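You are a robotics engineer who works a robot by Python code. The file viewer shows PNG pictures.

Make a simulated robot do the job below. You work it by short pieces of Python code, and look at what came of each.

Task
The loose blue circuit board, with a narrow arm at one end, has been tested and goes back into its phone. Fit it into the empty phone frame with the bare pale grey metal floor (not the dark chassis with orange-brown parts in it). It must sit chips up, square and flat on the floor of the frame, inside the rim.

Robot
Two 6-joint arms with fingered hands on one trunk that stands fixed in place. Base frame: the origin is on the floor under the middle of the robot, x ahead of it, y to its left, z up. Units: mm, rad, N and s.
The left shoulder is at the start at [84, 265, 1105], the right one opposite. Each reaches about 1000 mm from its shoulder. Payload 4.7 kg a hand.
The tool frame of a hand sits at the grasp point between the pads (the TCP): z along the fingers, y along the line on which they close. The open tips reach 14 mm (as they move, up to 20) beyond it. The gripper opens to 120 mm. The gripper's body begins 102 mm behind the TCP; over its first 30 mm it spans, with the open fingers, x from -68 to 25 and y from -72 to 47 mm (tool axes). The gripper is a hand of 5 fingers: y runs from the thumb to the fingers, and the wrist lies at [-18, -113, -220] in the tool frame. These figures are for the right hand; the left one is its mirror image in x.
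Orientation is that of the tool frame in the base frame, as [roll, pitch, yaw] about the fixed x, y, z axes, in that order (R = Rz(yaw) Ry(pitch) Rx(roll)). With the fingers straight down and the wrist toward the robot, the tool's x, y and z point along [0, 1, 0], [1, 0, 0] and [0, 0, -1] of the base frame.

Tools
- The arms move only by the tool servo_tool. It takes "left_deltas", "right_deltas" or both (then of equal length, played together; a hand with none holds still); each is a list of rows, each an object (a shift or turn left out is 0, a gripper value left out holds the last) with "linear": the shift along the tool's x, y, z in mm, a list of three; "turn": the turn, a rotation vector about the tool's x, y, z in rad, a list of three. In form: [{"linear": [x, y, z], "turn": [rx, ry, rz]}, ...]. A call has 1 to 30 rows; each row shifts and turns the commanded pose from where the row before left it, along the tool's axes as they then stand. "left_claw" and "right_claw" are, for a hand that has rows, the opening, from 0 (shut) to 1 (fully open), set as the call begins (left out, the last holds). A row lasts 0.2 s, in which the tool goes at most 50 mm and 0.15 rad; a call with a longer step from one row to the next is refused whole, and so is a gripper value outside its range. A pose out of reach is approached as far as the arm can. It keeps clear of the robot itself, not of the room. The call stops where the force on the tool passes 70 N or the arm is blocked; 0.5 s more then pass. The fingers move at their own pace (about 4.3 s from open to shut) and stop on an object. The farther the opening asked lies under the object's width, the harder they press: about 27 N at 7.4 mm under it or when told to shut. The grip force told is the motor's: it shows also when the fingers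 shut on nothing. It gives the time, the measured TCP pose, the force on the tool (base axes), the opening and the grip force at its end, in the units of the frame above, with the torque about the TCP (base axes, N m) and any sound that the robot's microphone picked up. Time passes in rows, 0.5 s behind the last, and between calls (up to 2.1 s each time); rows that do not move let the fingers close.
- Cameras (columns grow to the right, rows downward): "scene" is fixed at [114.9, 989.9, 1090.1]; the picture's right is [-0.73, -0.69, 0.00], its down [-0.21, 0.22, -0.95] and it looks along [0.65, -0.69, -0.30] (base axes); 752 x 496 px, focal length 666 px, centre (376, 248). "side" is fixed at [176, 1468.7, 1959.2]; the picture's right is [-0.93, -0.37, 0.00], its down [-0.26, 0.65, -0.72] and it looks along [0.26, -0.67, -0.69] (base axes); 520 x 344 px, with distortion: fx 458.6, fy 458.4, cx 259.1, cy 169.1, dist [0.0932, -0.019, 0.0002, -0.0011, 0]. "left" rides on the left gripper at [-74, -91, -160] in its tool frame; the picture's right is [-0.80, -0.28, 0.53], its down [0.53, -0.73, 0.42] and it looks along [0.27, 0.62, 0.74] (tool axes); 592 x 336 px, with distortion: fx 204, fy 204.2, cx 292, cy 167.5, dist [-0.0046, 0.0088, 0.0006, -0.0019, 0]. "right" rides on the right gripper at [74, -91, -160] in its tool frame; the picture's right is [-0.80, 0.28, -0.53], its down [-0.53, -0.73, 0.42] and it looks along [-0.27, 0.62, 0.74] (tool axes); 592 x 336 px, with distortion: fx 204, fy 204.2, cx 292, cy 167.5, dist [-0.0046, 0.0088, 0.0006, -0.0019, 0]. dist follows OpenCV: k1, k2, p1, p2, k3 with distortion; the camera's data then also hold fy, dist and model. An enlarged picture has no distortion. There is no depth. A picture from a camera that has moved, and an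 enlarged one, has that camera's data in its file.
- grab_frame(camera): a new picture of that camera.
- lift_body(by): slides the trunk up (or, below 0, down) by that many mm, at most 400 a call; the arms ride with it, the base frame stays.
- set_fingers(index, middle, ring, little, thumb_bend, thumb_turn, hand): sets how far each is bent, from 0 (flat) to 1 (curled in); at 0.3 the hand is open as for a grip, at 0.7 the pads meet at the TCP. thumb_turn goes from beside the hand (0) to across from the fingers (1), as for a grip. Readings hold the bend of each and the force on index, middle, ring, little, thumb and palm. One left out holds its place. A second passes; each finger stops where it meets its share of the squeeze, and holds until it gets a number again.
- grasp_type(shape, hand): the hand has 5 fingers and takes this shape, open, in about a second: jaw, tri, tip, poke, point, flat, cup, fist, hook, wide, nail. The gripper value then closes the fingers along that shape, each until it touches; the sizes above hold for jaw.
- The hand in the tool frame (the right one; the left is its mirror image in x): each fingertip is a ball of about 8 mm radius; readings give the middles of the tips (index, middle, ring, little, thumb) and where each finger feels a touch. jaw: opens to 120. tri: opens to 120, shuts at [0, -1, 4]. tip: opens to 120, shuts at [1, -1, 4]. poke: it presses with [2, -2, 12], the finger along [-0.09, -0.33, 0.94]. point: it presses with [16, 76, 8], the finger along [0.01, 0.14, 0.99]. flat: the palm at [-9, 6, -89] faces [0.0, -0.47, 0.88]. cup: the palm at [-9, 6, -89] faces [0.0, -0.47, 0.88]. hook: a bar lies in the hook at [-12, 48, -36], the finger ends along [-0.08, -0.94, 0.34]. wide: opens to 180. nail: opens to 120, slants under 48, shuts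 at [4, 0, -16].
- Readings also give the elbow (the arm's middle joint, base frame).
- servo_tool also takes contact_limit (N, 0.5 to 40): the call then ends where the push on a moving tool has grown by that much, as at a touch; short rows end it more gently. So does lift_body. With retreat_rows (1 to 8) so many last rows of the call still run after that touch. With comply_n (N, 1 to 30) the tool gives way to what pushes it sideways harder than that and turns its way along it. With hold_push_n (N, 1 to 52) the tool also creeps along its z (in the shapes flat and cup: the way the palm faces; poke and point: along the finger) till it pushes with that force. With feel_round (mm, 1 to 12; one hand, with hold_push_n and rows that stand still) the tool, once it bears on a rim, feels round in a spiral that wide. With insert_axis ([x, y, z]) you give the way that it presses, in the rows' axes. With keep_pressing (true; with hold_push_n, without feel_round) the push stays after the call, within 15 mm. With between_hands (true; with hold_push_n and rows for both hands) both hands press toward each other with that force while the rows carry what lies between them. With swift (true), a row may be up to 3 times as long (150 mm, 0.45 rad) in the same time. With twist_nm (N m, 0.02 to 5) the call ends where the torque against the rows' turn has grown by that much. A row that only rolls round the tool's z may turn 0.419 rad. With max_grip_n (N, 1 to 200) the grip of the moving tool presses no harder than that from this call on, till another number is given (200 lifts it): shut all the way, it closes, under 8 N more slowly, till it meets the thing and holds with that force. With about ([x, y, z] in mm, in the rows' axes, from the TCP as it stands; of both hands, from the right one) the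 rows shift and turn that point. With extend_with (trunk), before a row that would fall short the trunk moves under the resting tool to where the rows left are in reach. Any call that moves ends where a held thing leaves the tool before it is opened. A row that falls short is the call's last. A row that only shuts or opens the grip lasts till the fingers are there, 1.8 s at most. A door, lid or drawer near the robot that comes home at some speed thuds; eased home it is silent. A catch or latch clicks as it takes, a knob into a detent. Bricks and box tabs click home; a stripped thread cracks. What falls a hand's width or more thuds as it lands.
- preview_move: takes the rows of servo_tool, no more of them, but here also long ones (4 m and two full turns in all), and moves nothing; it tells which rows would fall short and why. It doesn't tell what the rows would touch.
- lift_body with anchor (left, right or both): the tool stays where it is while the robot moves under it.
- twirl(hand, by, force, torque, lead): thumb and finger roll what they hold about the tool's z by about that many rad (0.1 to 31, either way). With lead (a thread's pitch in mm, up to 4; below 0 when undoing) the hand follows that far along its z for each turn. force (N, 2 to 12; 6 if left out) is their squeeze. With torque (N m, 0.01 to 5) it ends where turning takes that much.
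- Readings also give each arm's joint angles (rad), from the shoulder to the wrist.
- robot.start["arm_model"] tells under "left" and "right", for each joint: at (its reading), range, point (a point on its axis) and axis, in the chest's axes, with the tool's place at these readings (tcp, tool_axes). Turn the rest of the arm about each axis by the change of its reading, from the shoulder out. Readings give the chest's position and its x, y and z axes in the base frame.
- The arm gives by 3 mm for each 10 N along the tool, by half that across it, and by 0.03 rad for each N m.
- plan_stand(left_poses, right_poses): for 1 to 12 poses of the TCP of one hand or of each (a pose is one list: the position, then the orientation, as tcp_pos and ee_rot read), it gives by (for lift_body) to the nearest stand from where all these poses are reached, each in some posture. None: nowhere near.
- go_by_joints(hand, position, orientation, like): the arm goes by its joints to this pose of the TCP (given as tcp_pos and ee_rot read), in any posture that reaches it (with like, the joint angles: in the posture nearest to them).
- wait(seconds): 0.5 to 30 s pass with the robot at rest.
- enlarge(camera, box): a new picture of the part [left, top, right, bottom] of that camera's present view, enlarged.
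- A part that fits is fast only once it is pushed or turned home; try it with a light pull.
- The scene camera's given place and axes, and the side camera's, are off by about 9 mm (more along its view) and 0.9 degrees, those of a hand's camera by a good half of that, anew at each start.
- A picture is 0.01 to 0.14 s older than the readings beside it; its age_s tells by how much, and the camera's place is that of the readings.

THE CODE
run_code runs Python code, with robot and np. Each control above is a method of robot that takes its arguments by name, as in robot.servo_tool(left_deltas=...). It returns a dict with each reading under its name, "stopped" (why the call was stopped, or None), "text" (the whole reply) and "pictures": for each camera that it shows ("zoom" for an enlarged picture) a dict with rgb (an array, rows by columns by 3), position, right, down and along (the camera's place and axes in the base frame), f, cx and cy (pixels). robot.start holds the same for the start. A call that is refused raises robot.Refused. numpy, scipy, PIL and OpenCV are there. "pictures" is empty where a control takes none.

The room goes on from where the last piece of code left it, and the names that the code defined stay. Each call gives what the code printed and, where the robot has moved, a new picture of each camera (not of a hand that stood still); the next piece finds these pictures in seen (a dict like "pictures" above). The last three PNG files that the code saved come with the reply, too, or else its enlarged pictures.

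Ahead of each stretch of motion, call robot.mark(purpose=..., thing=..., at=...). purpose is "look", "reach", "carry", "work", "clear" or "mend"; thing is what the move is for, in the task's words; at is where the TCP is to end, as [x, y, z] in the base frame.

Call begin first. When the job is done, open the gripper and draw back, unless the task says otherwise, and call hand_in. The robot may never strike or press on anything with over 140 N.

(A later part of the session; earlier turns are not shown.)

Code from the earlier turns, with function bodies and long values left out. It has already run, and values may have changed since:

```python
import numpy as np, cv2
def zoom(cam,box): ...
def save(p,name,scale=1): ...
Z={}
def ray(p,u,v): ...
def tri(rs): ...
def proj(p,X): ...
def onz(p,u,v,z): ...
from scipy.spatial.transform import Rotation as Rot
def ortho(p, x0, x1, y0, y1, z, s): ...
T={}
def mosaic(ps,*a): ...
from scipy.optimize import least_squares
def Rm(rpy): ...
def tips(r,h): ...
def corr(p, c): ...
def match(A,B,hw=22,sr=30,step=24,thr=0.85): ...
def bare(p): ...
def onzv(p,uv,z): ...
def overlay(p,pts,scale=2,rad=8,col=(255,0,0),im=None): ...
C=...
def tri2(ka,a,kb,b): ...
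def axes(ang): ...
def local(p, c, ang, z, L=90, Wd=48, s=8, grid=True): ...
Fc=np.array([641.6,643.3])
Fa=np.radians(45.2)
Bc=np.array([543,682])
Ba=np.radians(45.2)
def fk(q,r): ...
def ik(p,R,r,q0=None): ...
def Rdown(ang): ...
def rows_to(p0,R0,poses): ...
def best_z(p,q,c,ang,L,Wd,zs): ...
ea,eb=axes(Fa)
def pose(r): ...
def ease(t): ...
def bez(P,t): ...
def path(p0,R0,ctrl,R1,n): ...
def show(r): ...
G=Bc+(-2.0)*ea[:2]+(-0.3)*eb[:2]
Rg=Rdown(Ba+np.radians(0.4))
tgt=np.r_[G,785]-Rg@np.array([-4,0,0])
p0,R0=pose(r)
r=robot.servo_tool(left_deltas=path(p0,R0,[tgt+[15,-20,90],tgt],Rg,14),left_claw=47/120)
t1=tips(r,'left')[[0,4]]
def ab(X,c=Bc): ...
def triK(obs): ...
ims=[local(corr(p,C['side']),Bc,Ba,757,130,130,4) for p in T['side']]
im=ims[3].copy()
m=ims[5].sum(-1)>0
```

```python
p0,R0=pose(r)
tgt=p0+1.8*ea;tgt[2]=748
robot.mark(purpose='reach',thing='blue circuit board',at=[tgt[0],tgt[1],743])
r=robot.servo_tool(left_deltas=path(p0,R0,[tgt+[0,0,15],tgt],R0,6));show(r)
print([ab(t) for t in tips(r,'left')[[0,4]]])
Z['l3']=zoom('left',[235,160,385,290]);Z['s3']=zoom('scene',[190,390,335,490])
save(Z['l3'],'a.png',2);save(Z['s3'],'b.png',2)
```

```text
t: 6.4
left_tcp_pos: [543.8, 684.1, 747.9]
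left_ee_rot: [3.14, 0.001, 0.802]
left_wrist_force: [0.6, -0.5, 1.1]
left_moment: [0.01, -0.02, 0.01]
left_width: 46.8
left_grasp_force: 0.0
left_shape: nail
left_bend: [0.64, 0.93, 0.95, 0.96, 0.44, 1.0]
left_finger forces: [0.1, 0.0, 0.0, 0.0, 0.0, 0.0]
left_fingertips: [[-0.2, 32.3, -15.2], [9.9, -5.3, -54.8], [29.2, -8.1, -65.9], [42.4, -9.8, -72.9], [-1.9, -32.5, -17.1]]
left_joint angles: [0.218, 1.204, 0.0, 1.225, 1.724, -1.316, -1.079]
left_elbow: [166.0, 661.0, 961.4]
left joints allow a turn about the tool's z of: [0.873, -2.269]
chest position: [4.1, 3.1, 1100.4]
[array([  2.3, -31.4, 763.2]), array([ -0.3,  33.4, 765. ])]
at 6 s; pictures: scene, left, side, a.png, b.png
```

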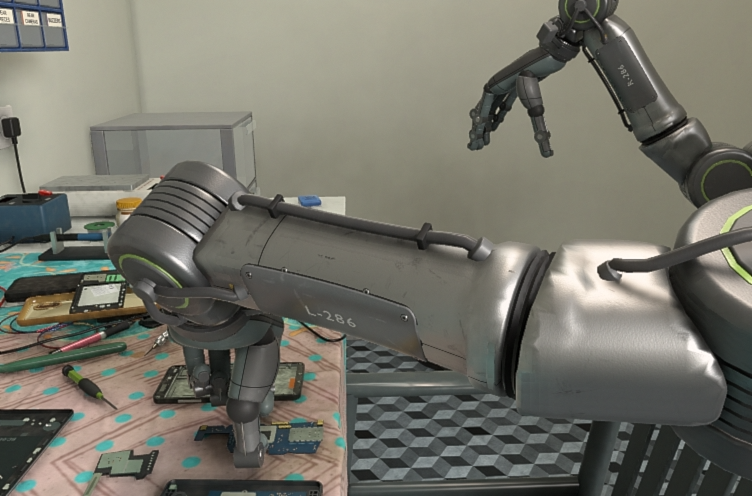

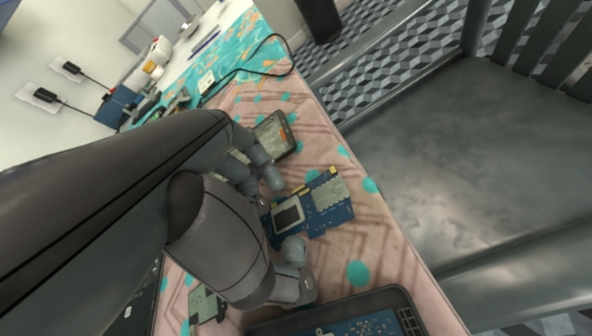

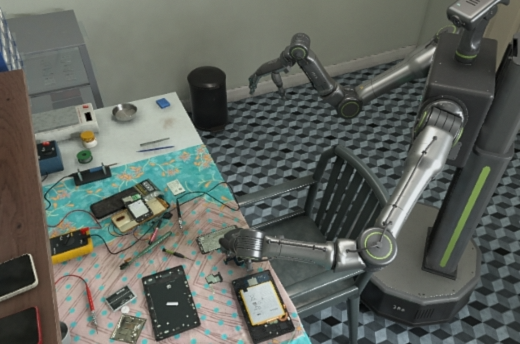

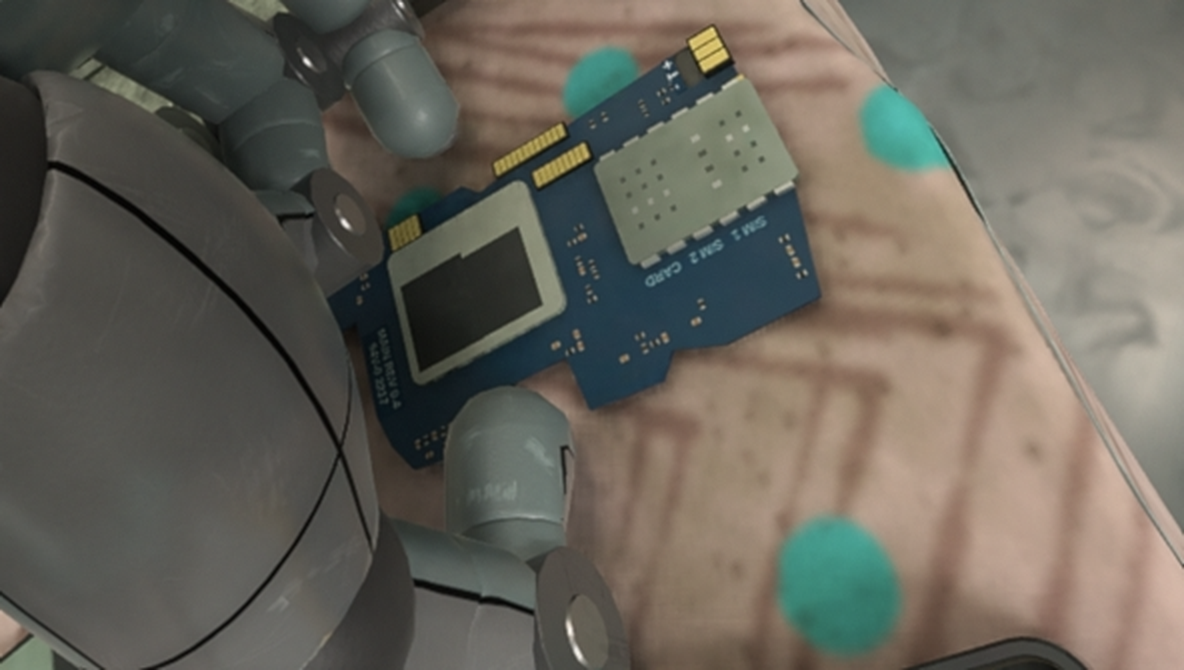

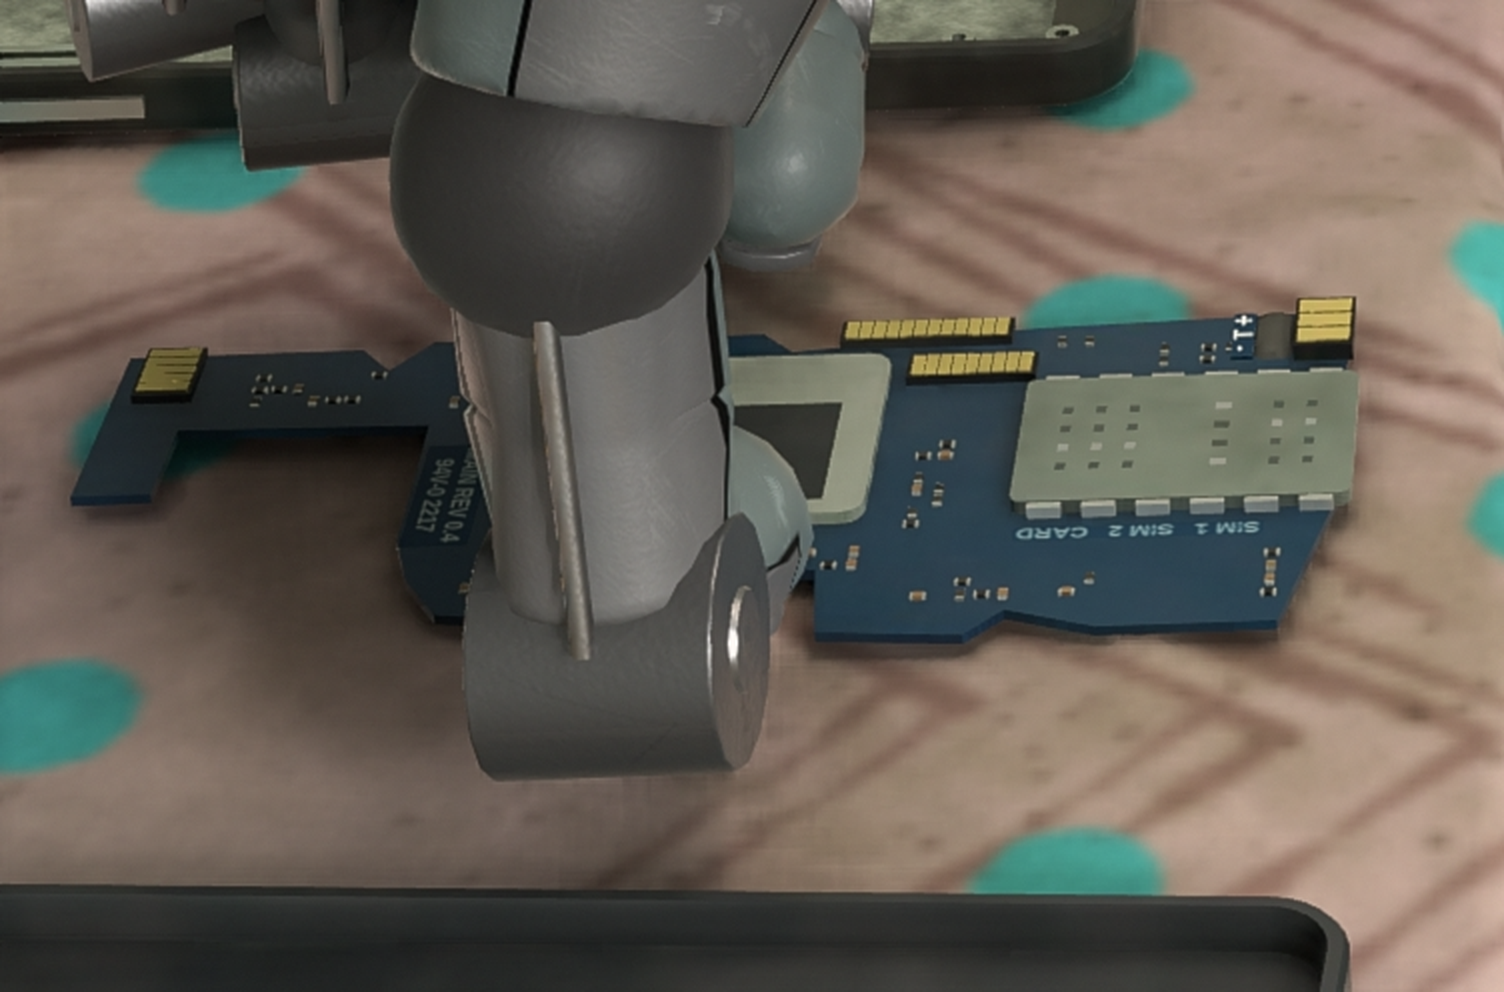

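```python
rows=[{'linear':[0,0.5,1.5]}]*2+[{'linear':[0,0,0.7]}]*9
r=robot.servo_tool(left_deltas=rows,contact_limit=3);show(r)
print([ab(t) for t in tips(r,'left')[[0,4]]])
Z['l4']=zoom('left',[235,160,385,290]);Z['s4']=zoom('scene',[190,390,335,490])
save(Z['l4'],'a.png',2);save(Z['s4'],'b.png',2)
```

```text
t: 8.4
left_tcp_pos: [546.6, 682.5, 745.0]
left_ee_rot: [-3.141, -0.001, 0.802]
left_wrist_force: [-1.0, 1.0, 1.6]
left_moment: [0.07, 0.06, 0.03]
left_width: 47.7
left_grasp_force: 0.1
left_shape: nail
left_bend: [0.64, 0.93, 0.95, 0.96, 0.43, 1.0]
left_finger forces: [0.0, 0.1, 0.1, 0.0, 2.6, 0.0]
left_fingertips: [[-0.2, 32.3, -15.2], [9.9, -5.3, -54.8], [29.2, -8.1, -65.9], [42.4, -9.8, -72.9], [-1.5, -33.1, -16.8]]
left_touch: [-, -, -, -, [2.8, -26.0, -7.7]]
left_joint angles: [0.223, 1.196, 0.0, 1.222, 1.714, -1.316, -1.08]
left_elbow: [166.0, 662.5, 957.7]
left joints allow a turn about the tool's z of: [0.873, -2.443]
chest position: [3.9, 2.7, 1100.4]
stopped in row 8 (left hand): the force on the tool changed by as much as was asked; the commanded pose now lies on the row's line, as far along as the tool got
[array([  3.1, -34.5, 760.2]), array([  0.9,  30.9, 761.8])]
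at 8 s; pictures: scene, left, side, a.png, b.png
```

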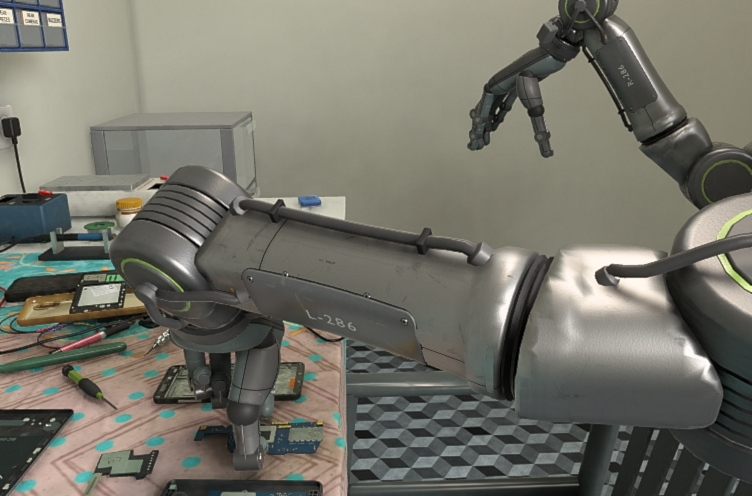

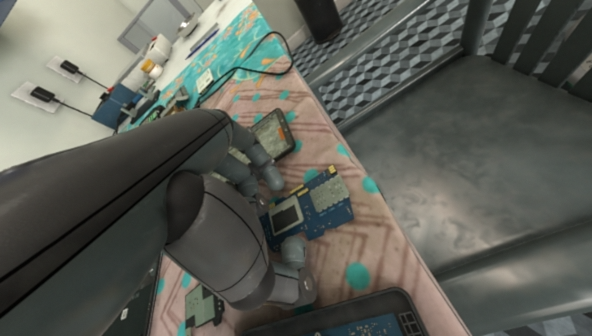

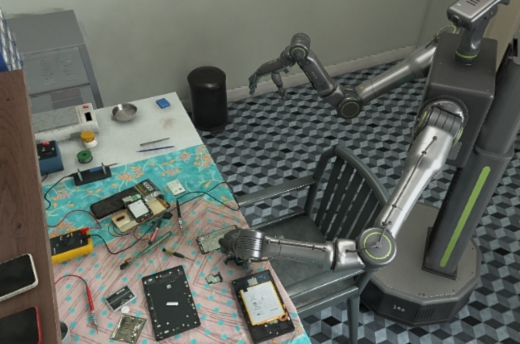

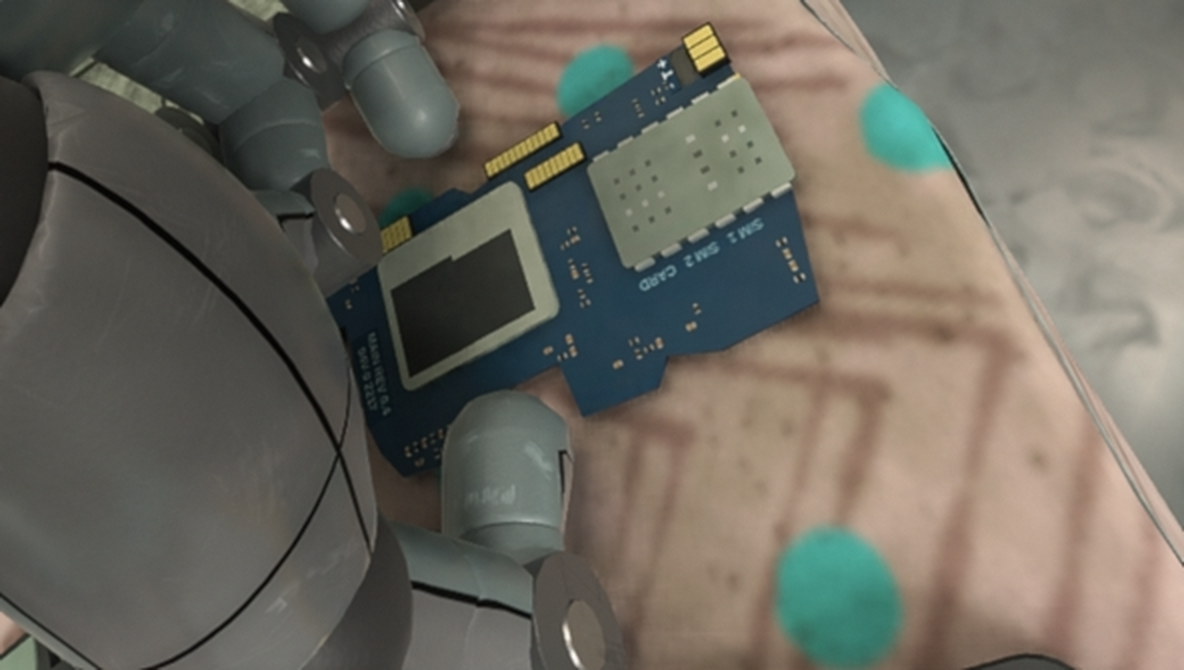

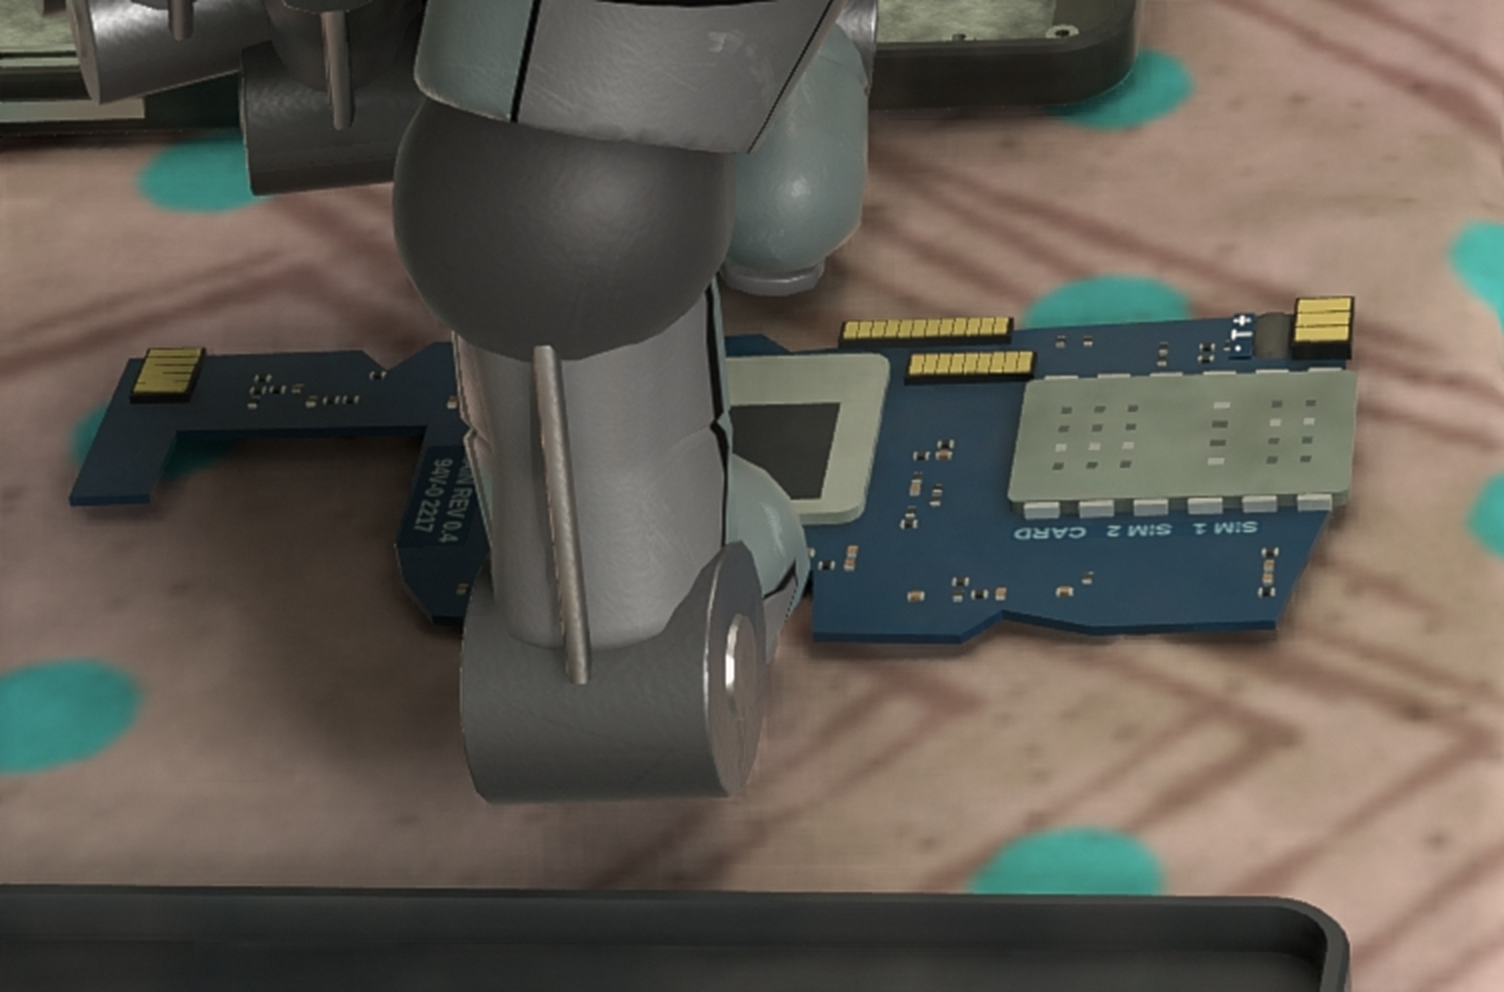

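```python
r4=r
def T4(c,ang):
    M_=np.eye(4);M_[:3,:3]=Rot.from_euler('z',ang).as_matrix();M_[:3,3]=c;return M_
def app(Tm,X): return np.asarray(X)@Tm[:3,:3].T+Tm[:3,3]
def patch(p,Tm,c,L,Wd,s=6):
    A,B=np.meshgrid(np.arange(-round(L*s),round(L*s)+1)/s,np.arange(-round(Wd*s),round(Wd*s)+1)/s)
    P=app(Tm,np.stack([c[0]+A,c[1]+B,np.full_like(A,c[2])],-1))
    uv=proj(p,P).astype(np.float32)-0.5
    im=cv2.remap(np.asarray(p['rgb']).astype(np.float32),uv[...,0],uv[...,1],cv2.INTER_CUBIC)
    return cv2.GaussianBlur(im,(0,0),1.5)
TB0=T4([*Bc,751.9],Ba);TF0=T4([*Fc,752.7],Fa)
def mk(p,Tm,lst): return [(np.array(c,float),L,Wd,patch(p,Tm,c,L,Wd)) for c,L,Wd in lst]
PB=mk(corr(Z['db'],C['side']),TB0,[((-48,0,1.2),6,7),((-33,0,1.2),5,7),((-8,-6,1.2),3.5,4),((3,-7,1.2),4,4),((14.5,-7,1.2),3,4),((-8,6.5,1.2),3.5,3),((14.5,6.5,1.2),3,3),((15,21.5,0),6,2.5),((41,-12,0),6,4),((-26,22,0),9,3),((24.5,5,0),3,7),((-48.5,21,0),2,4),((-10.5,16,0),3.5,2.5),((-18,6,0),3,7),((-38,14.3,0),10,2),((-39,-14.5,0),4,3),((25,-13,0),3.5,4.5),((53.5,-15,0.5),3.5,3),((-20,-12.5,0.8),6,2.5)])
PF=mk(corr(Z['df'],C['side']),TF0,[((a,b,0),6,6) for a in(-50,-35,-20,-5,10) for b in(-12,3,18)]+[((35,3,0),6,6),((48,15,0),6,6)])
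PC=mk(corr(Z['db'],C['side']),TB0,[((a,b,-2.3),9,9) for a,b in[(-20,42),(-35,62),(-55,42),(54,36),(-31,-31),(-50,-33),(45,-33),(-10,-38)]])
def observe(p,Tm,PP,sr=4,thr=0.8,verbose=False):
    X=[];U=[]
    for c,L,Wd,t in PP:
        im=patch(p,Tm,c,L+sr,Wd+sr)
        rr=cv2.matchTemplate(im,t,cv2.TM_CCOEFF_NORMED);_,m,_,(i,j)=cv2.minMaxLoc(rr)
        if m<thr or min(i,j)==0 or i==rr.shape[1]-1 or j==rr.shape[0]-1: continue
        di=0.5*(rr[j,i-1]-rr[j,i+1])/(rr[j,i-1]-2*m+rr[j,i+1]);dj=0.5*(rr[j-1,i]-rr[j+1,i])/(rr[j-1,i]-2*m+rr[j+1,i])
        d=np.array([(i+di)/6-sr,(j+dj)/6-sr,0])
        if verbose: print(c,d.round(2),round(m,2))
        X.append(c);U.append(proj(p,app(Tm,c+d)))
    return np.array(X).reshape(-1,3),np.array(U).reshape(-1,2)
def regcam(p,objs):
    # correction of a hand camera picture against things at known poses
    c=C['left'].copy()
    for it in range(3):
        X=[];U=[]
        for Tm,PP in objs:
            x,u=observe(corr(p,c),Tm,PP);X.append(app(Tm,x));U.append(u)
        X=np.vstack(X);U=np.vstack(U)
        f=lambda v:np.r_[((proj(corr(p,v),X)-U)/p['f']*200/0.1).ravel(),(v-C['left'])/np.array([.004]*3+[2]*3)]
        o=least_squares(f,c,loss='soft_l1',x_scale=[.01]*3+[2]*3);c=o.x
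    print('regcam n',len(X),'rms',np.median(abs(o.fun[:-6]))*0.1,(c-C['left']).round(4))
    return c
c4=regcam(Z['l4'],[(TB0,PB),(TB0,PC)])
def tri3(obs):
    X,e=tri([ray(p,u/2,v/2) for p,u,v in obs]);return ab(X),np.round(e,2)
ps=corr(Z['s4'],C['scene']);pl=corr(Z['l4'],c4)
print('thumb',tri3([(ps,700,556),(pl,506,453)]));print('index',tri3([(ps,772,178),(pl,418,118)]));print('IP',tri3([(ps,741,668),(pl,583,633)]))
c2=regcam(Z['l2'],[(TB0,PB),(TB0,PC),(TF0,PF)])
ps2=corr(Z['s2'],C['scene'])
print('thumb',tri3([(ps2,702,418),(corr(Z['l2t'],c2),543,142)]),'index',tri3([(ps2,768,80),(corr(Z['l2i'],c2),661,442)]),'nail',tri3([(ps2,765,187),(corr(Z['l2i'],c2),712,536)]))
print('cam',ab(pl['position']),ab(corr(Z['l2'],c2)['position']))
Z['d4']=zoom('side',[220,245,265,275]);Z['s4t']=zoom('scene',[225,400,310,470]);Z['l4t']=zoom('left',[265,225,335,275])
save(Z['d4'],'a.png',2);save(Z['s4t'],'b.png',2);save(local(pl,Bc,Ba,751.9,60,60,10),'c.png')
```

```text
regcam n 18 rms 0.04944536249899635 [ 0.003  -0.0019  0.0022  1.243   1.4128 -1.4216]
thumb (array([ -1.4,  31.2, 761.5]), array([0.14, 0.14]))
index (array([ -0.4, -31.3, 760.6]), array([1.01, 1.01]))
IP (array([ -8.7,  57.5, 768.2]), array([0.17, 0.17]))
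regcam n 27 rms 0.03641630046721624 [ 0.0011 -0.0039  0.0023  0.937   1.2848  0.3092]
thumb (array([ -4.4,  32.6, 803.9]), array([0.1, 0.1])) index (array([ -1.9, -31.3, 802.2]), array([0.27, 0.27])) nail (array([ -1.1, -25.9, 794.6]), array([0.61, 0.61]))
cam [-73.9  80.8 898.4] [-75.9  83.  940.6]
at 8 s; pictures: a.png, b.png, c.png
```

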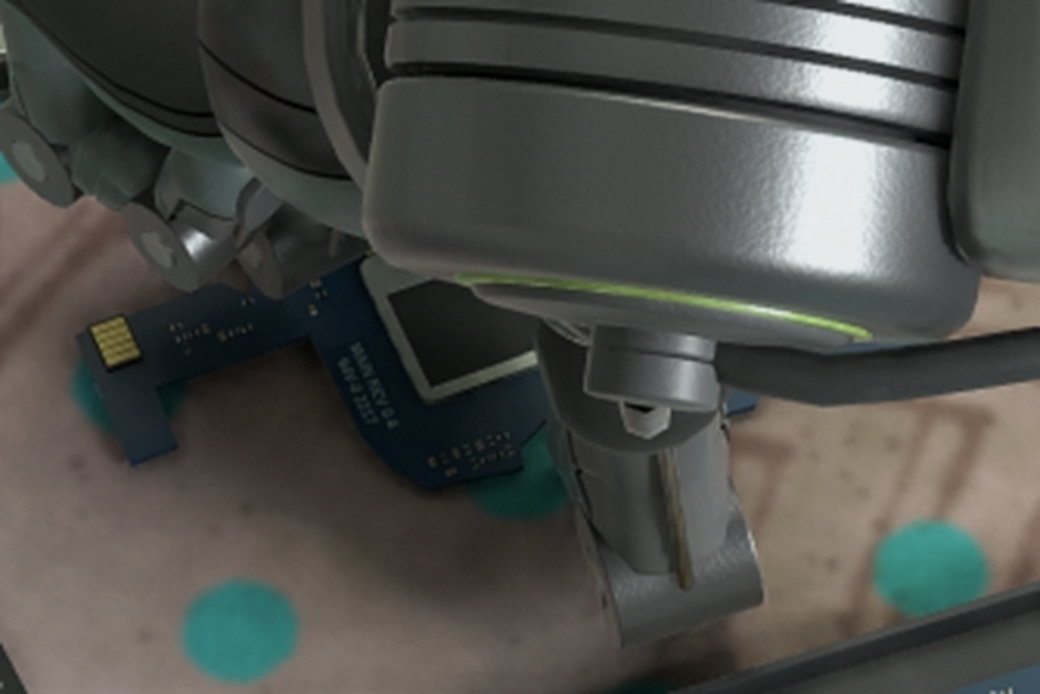

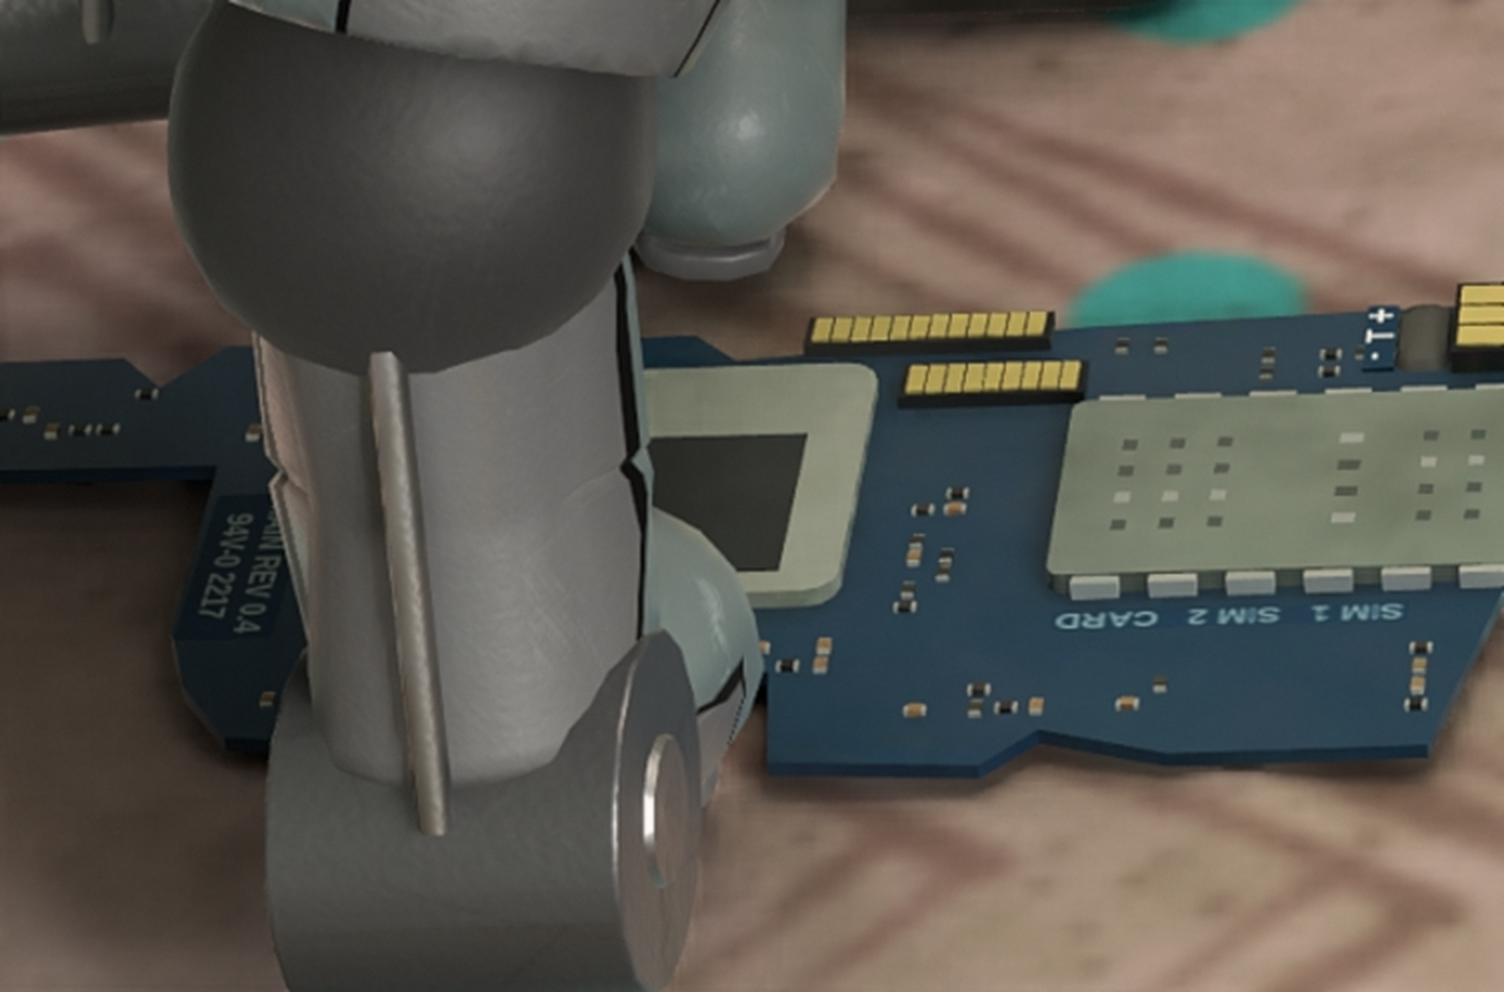

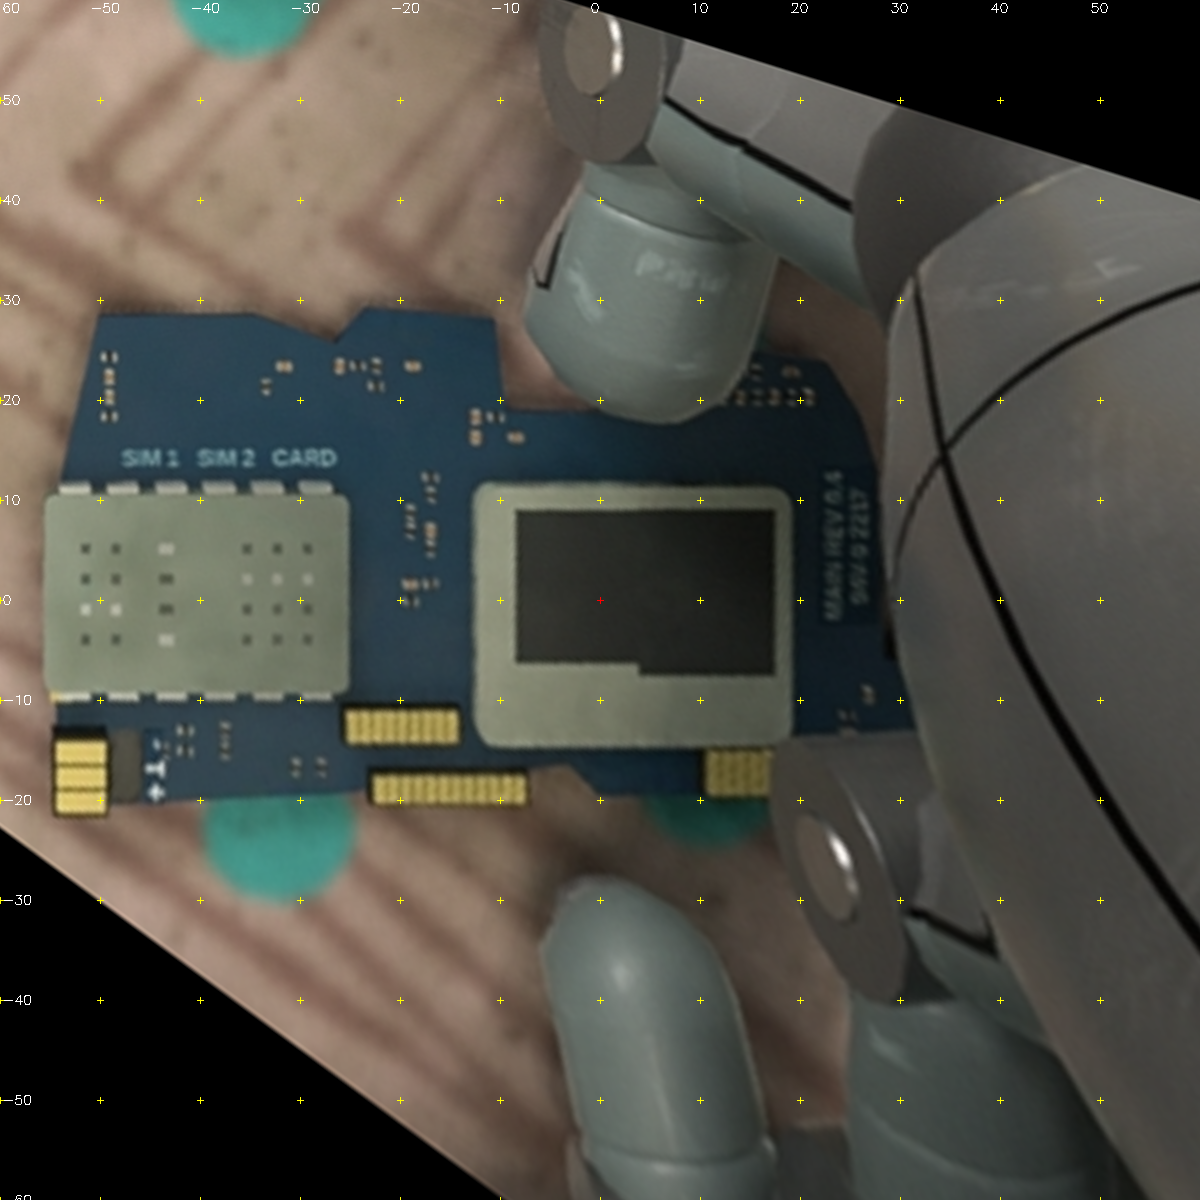

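```python
p0,R0=pose(r)
robot.mark(purpose='mend',thing='blue circuit board',at=(p0+4.6*eb+[0,0,3]).tolist())
rows=[{'linear':[0,-0.3,-2.5]},{'linear':[-1,-2.0,-1.5]},{'linear':[-1.5,-2.3,0]}]
r=robot.servo_tool(left_deltas=rows,left_claw=51/120);show(r)
print([ab(t) for t in tips(r,'left')[[0,4]]])
Z['l5']=zoom('left',[235,160,385,290]);Z['s5']=zoom('scene',[190,390,335,490])
c5=regcam(Z['l5'],[(TB0,PB),(TB0,PC)]);print(ab(corr(Z['l5'],c5)['position']))
save(Z['l5'],'a.png',2);save(Z['s5'],'b.png',2)
```

```text
t: 9.6
left_tcp_pos: [540.8, 684.8, 747.6]
left_ee_rot: [3.14, -0.001, 0.802]
left_wrist_force: [0.7, 0.1, 0.2]
left_moment: [0.02, 0.0, 0.0]
left_width: 50.9
left_grasp_force: 0.1
left_shape: nail
left_bend: [0.61, 0.93, 0.95, 0.96, 0.41, 1.0]
left_finger forces: [0.0, 0.0, 0.0, 0.1, 0.0, 0.0]
left_fingertips: [[-0.7, 34.9, -13.1], [9.9, -5.3, -54.8], [29.2, -8.1, -65.9], [42.4, -9.8, -72.9], [-1.0, -35.0, -13.7]]
left_joint angles: [0.202, 1.213, 0.0, 1.237, 1.737, -1.306, -1.08]
left_elbow: [158.7, 663.4, 960.9]
left joints allow a turn about the tool's z of: [0.873, -2.269]
chest position: [4.0, 3.1, 1100.3]
[array([  0.2, -31.4, 760.8]), array([ -1. ,  38.5, 761.2])]
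regcam n 19 rms 0.04554893491835188 [ 0.0055 -0.0021 -0.002  -0.5623  0.6831 -0.3577]
[-76.1  87.1 901.9]
at 10 s; pictures: scene, left, side, a.png, b.png
```

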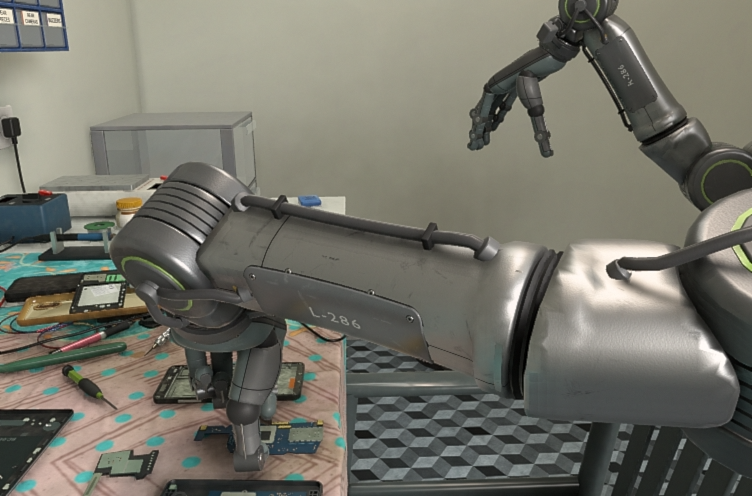

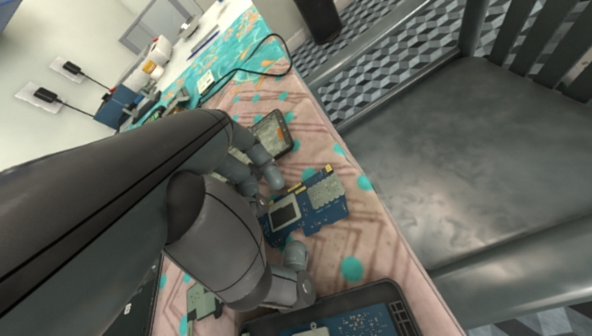

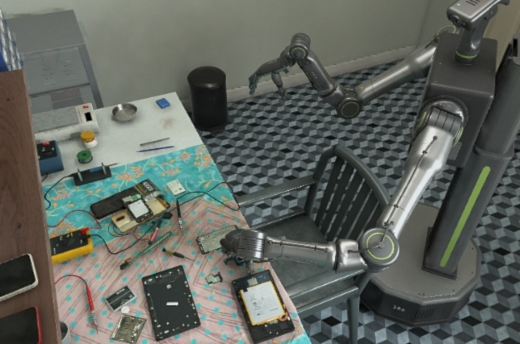

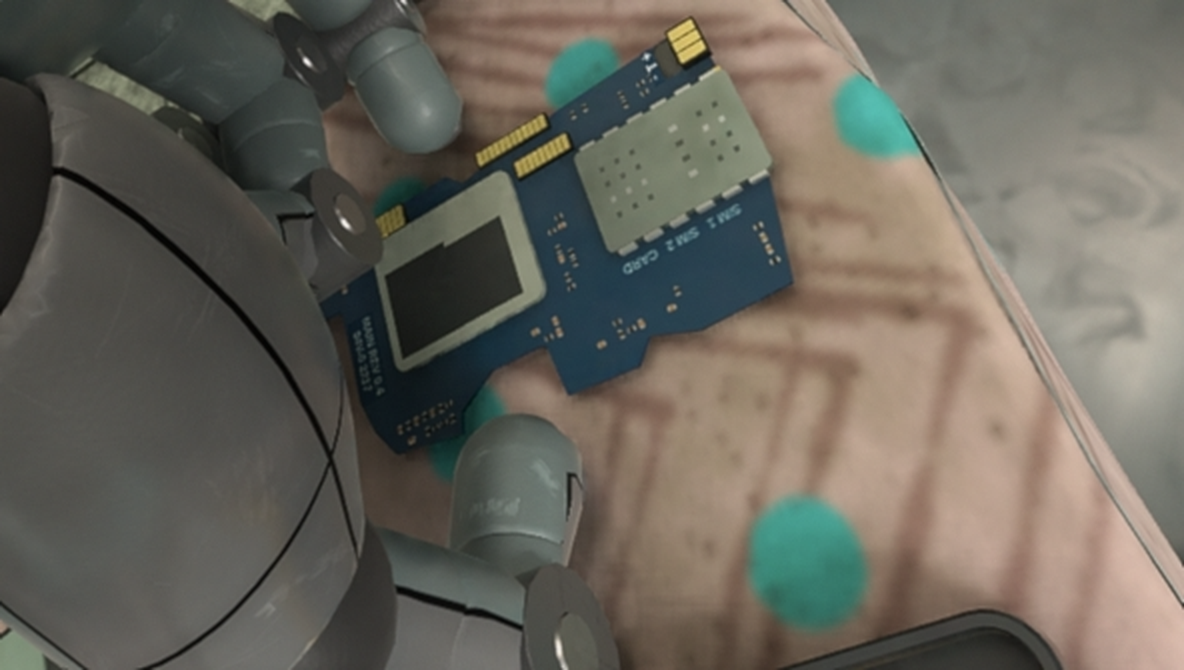

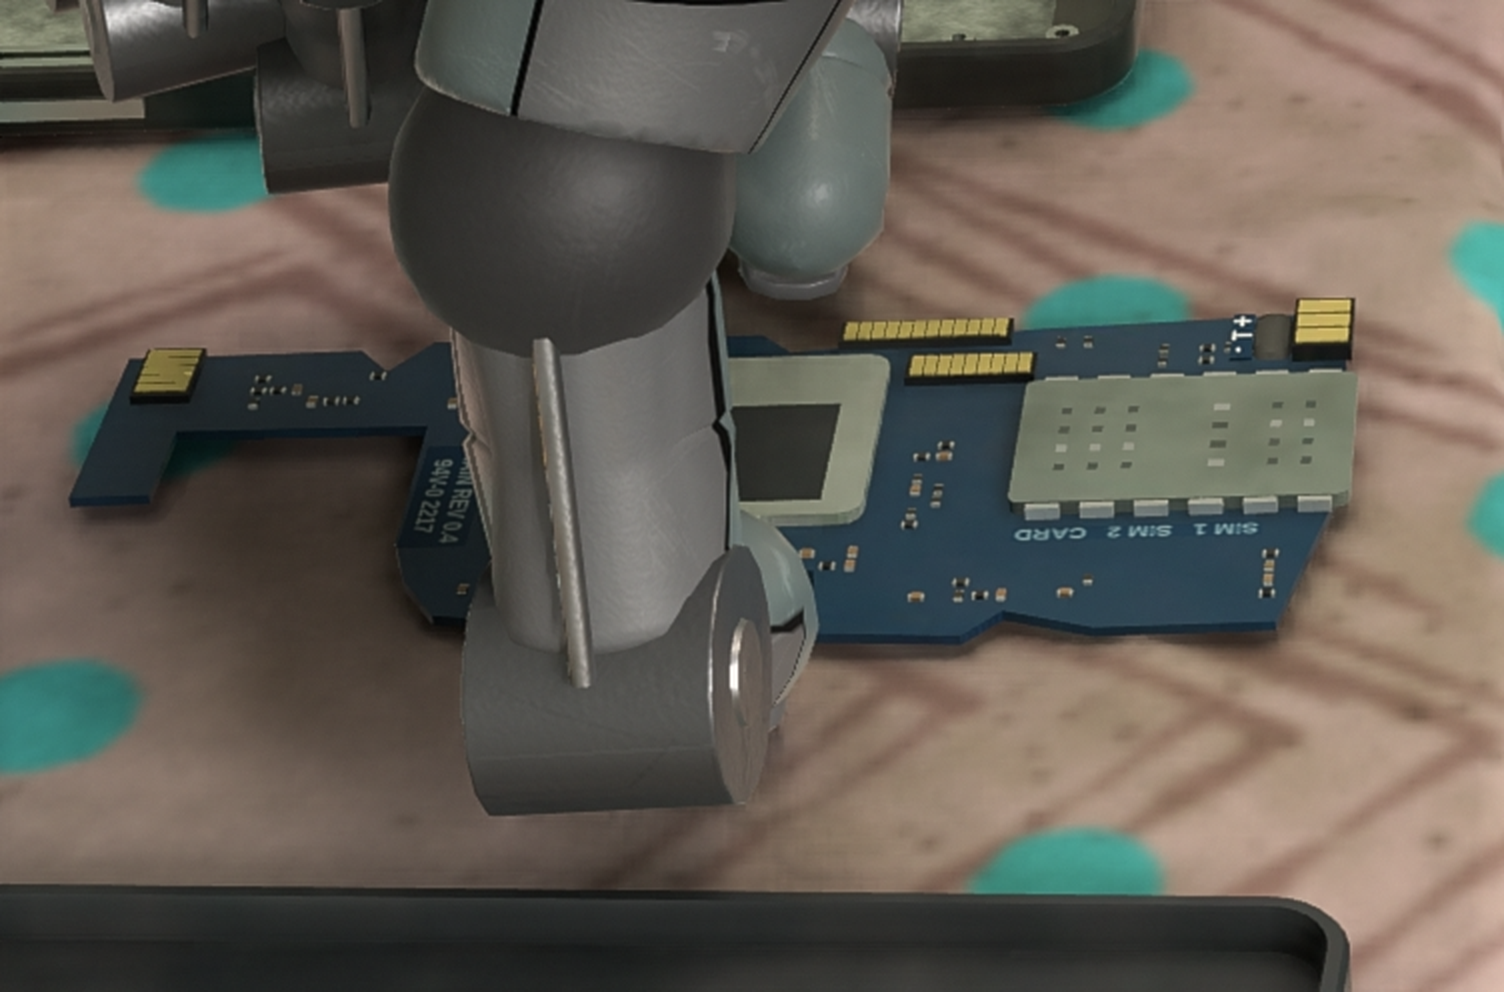

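```python
p0,R0=pose(r)
robot.mark(purpose='reach',thing='blue circuit board',at=[p0[0],p0[1],744])
r=robot.servo_tool(left_deltas=[{'linear':[0,0,0]}]*4,hold_push_n=3);show(r)
print([ab(t) for t in tips(r,'left')[[0,4]]])
Z['l6']=zoom('left',[235,160,385,290]);Z['s6']=zoom('scene',[190,390,335,490])
c6=regcam(Z['l6'],[(TB0,PB),(TB0,PC)]);print(ab(corr(Z['l6'],c6)['position']))
save(Z['l6'],'a.png',2);save(Z['s6'],'b.png',2)
```

```text
t: 10.6
left_tcp_pos: [540.1, 683.6, 746.4]
left_ee_rot: [3.14, -0.001, 0.802]
left_wrist_force: [-0.7, -0.7, 4.4]
left_mean force: [0.29, 0.33, 1.13]
left_moment: [-0.03, -0.03, -0.03]
left_width: 50.8
left_grasp_force: 0.0
left_shape: nail
left_bend: [0.61, 0.93, 0.95, 0.96, 0.41, 1.0]
left_finger forces: [3.2, 0.0, 0.1, 0.0, 1.2, 0.0]
left_fingertips: [[-0.7, 34.9, -13.1], [9.9, -5.3, -54.8], [29.2, -8.1, -65.9], [42.4, -9.8, -72.9], [-0.9, -34.8, -13.7]]
left_touch: [[-4.8, 30.7, -3.9], -, -, -, [3.5, -28.9, -4.4]]
left_joint angles: [0.202, 1.208, 0.0, 1.234, 1.735, -1.306, -1.084]
left_elbow: [160.0, 662.4, 960.5]
left joints allow a turn about the tool's z of: [0.873, -2.443]
chest position: [3.7, 2.6, 1100.5]
[array([ -1.2, -31.7, 759.6]), array([ -2.3,  38. , 760. ])]
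regcam n 19 rms 0.05749976084111648 [ 0.0049 -0.0019 -0.0011  0.6913  0.9704  0.1053]
[-76.4  87.1 899.8]
at 11 s; pictures: scene, side, a.png, b.png
```

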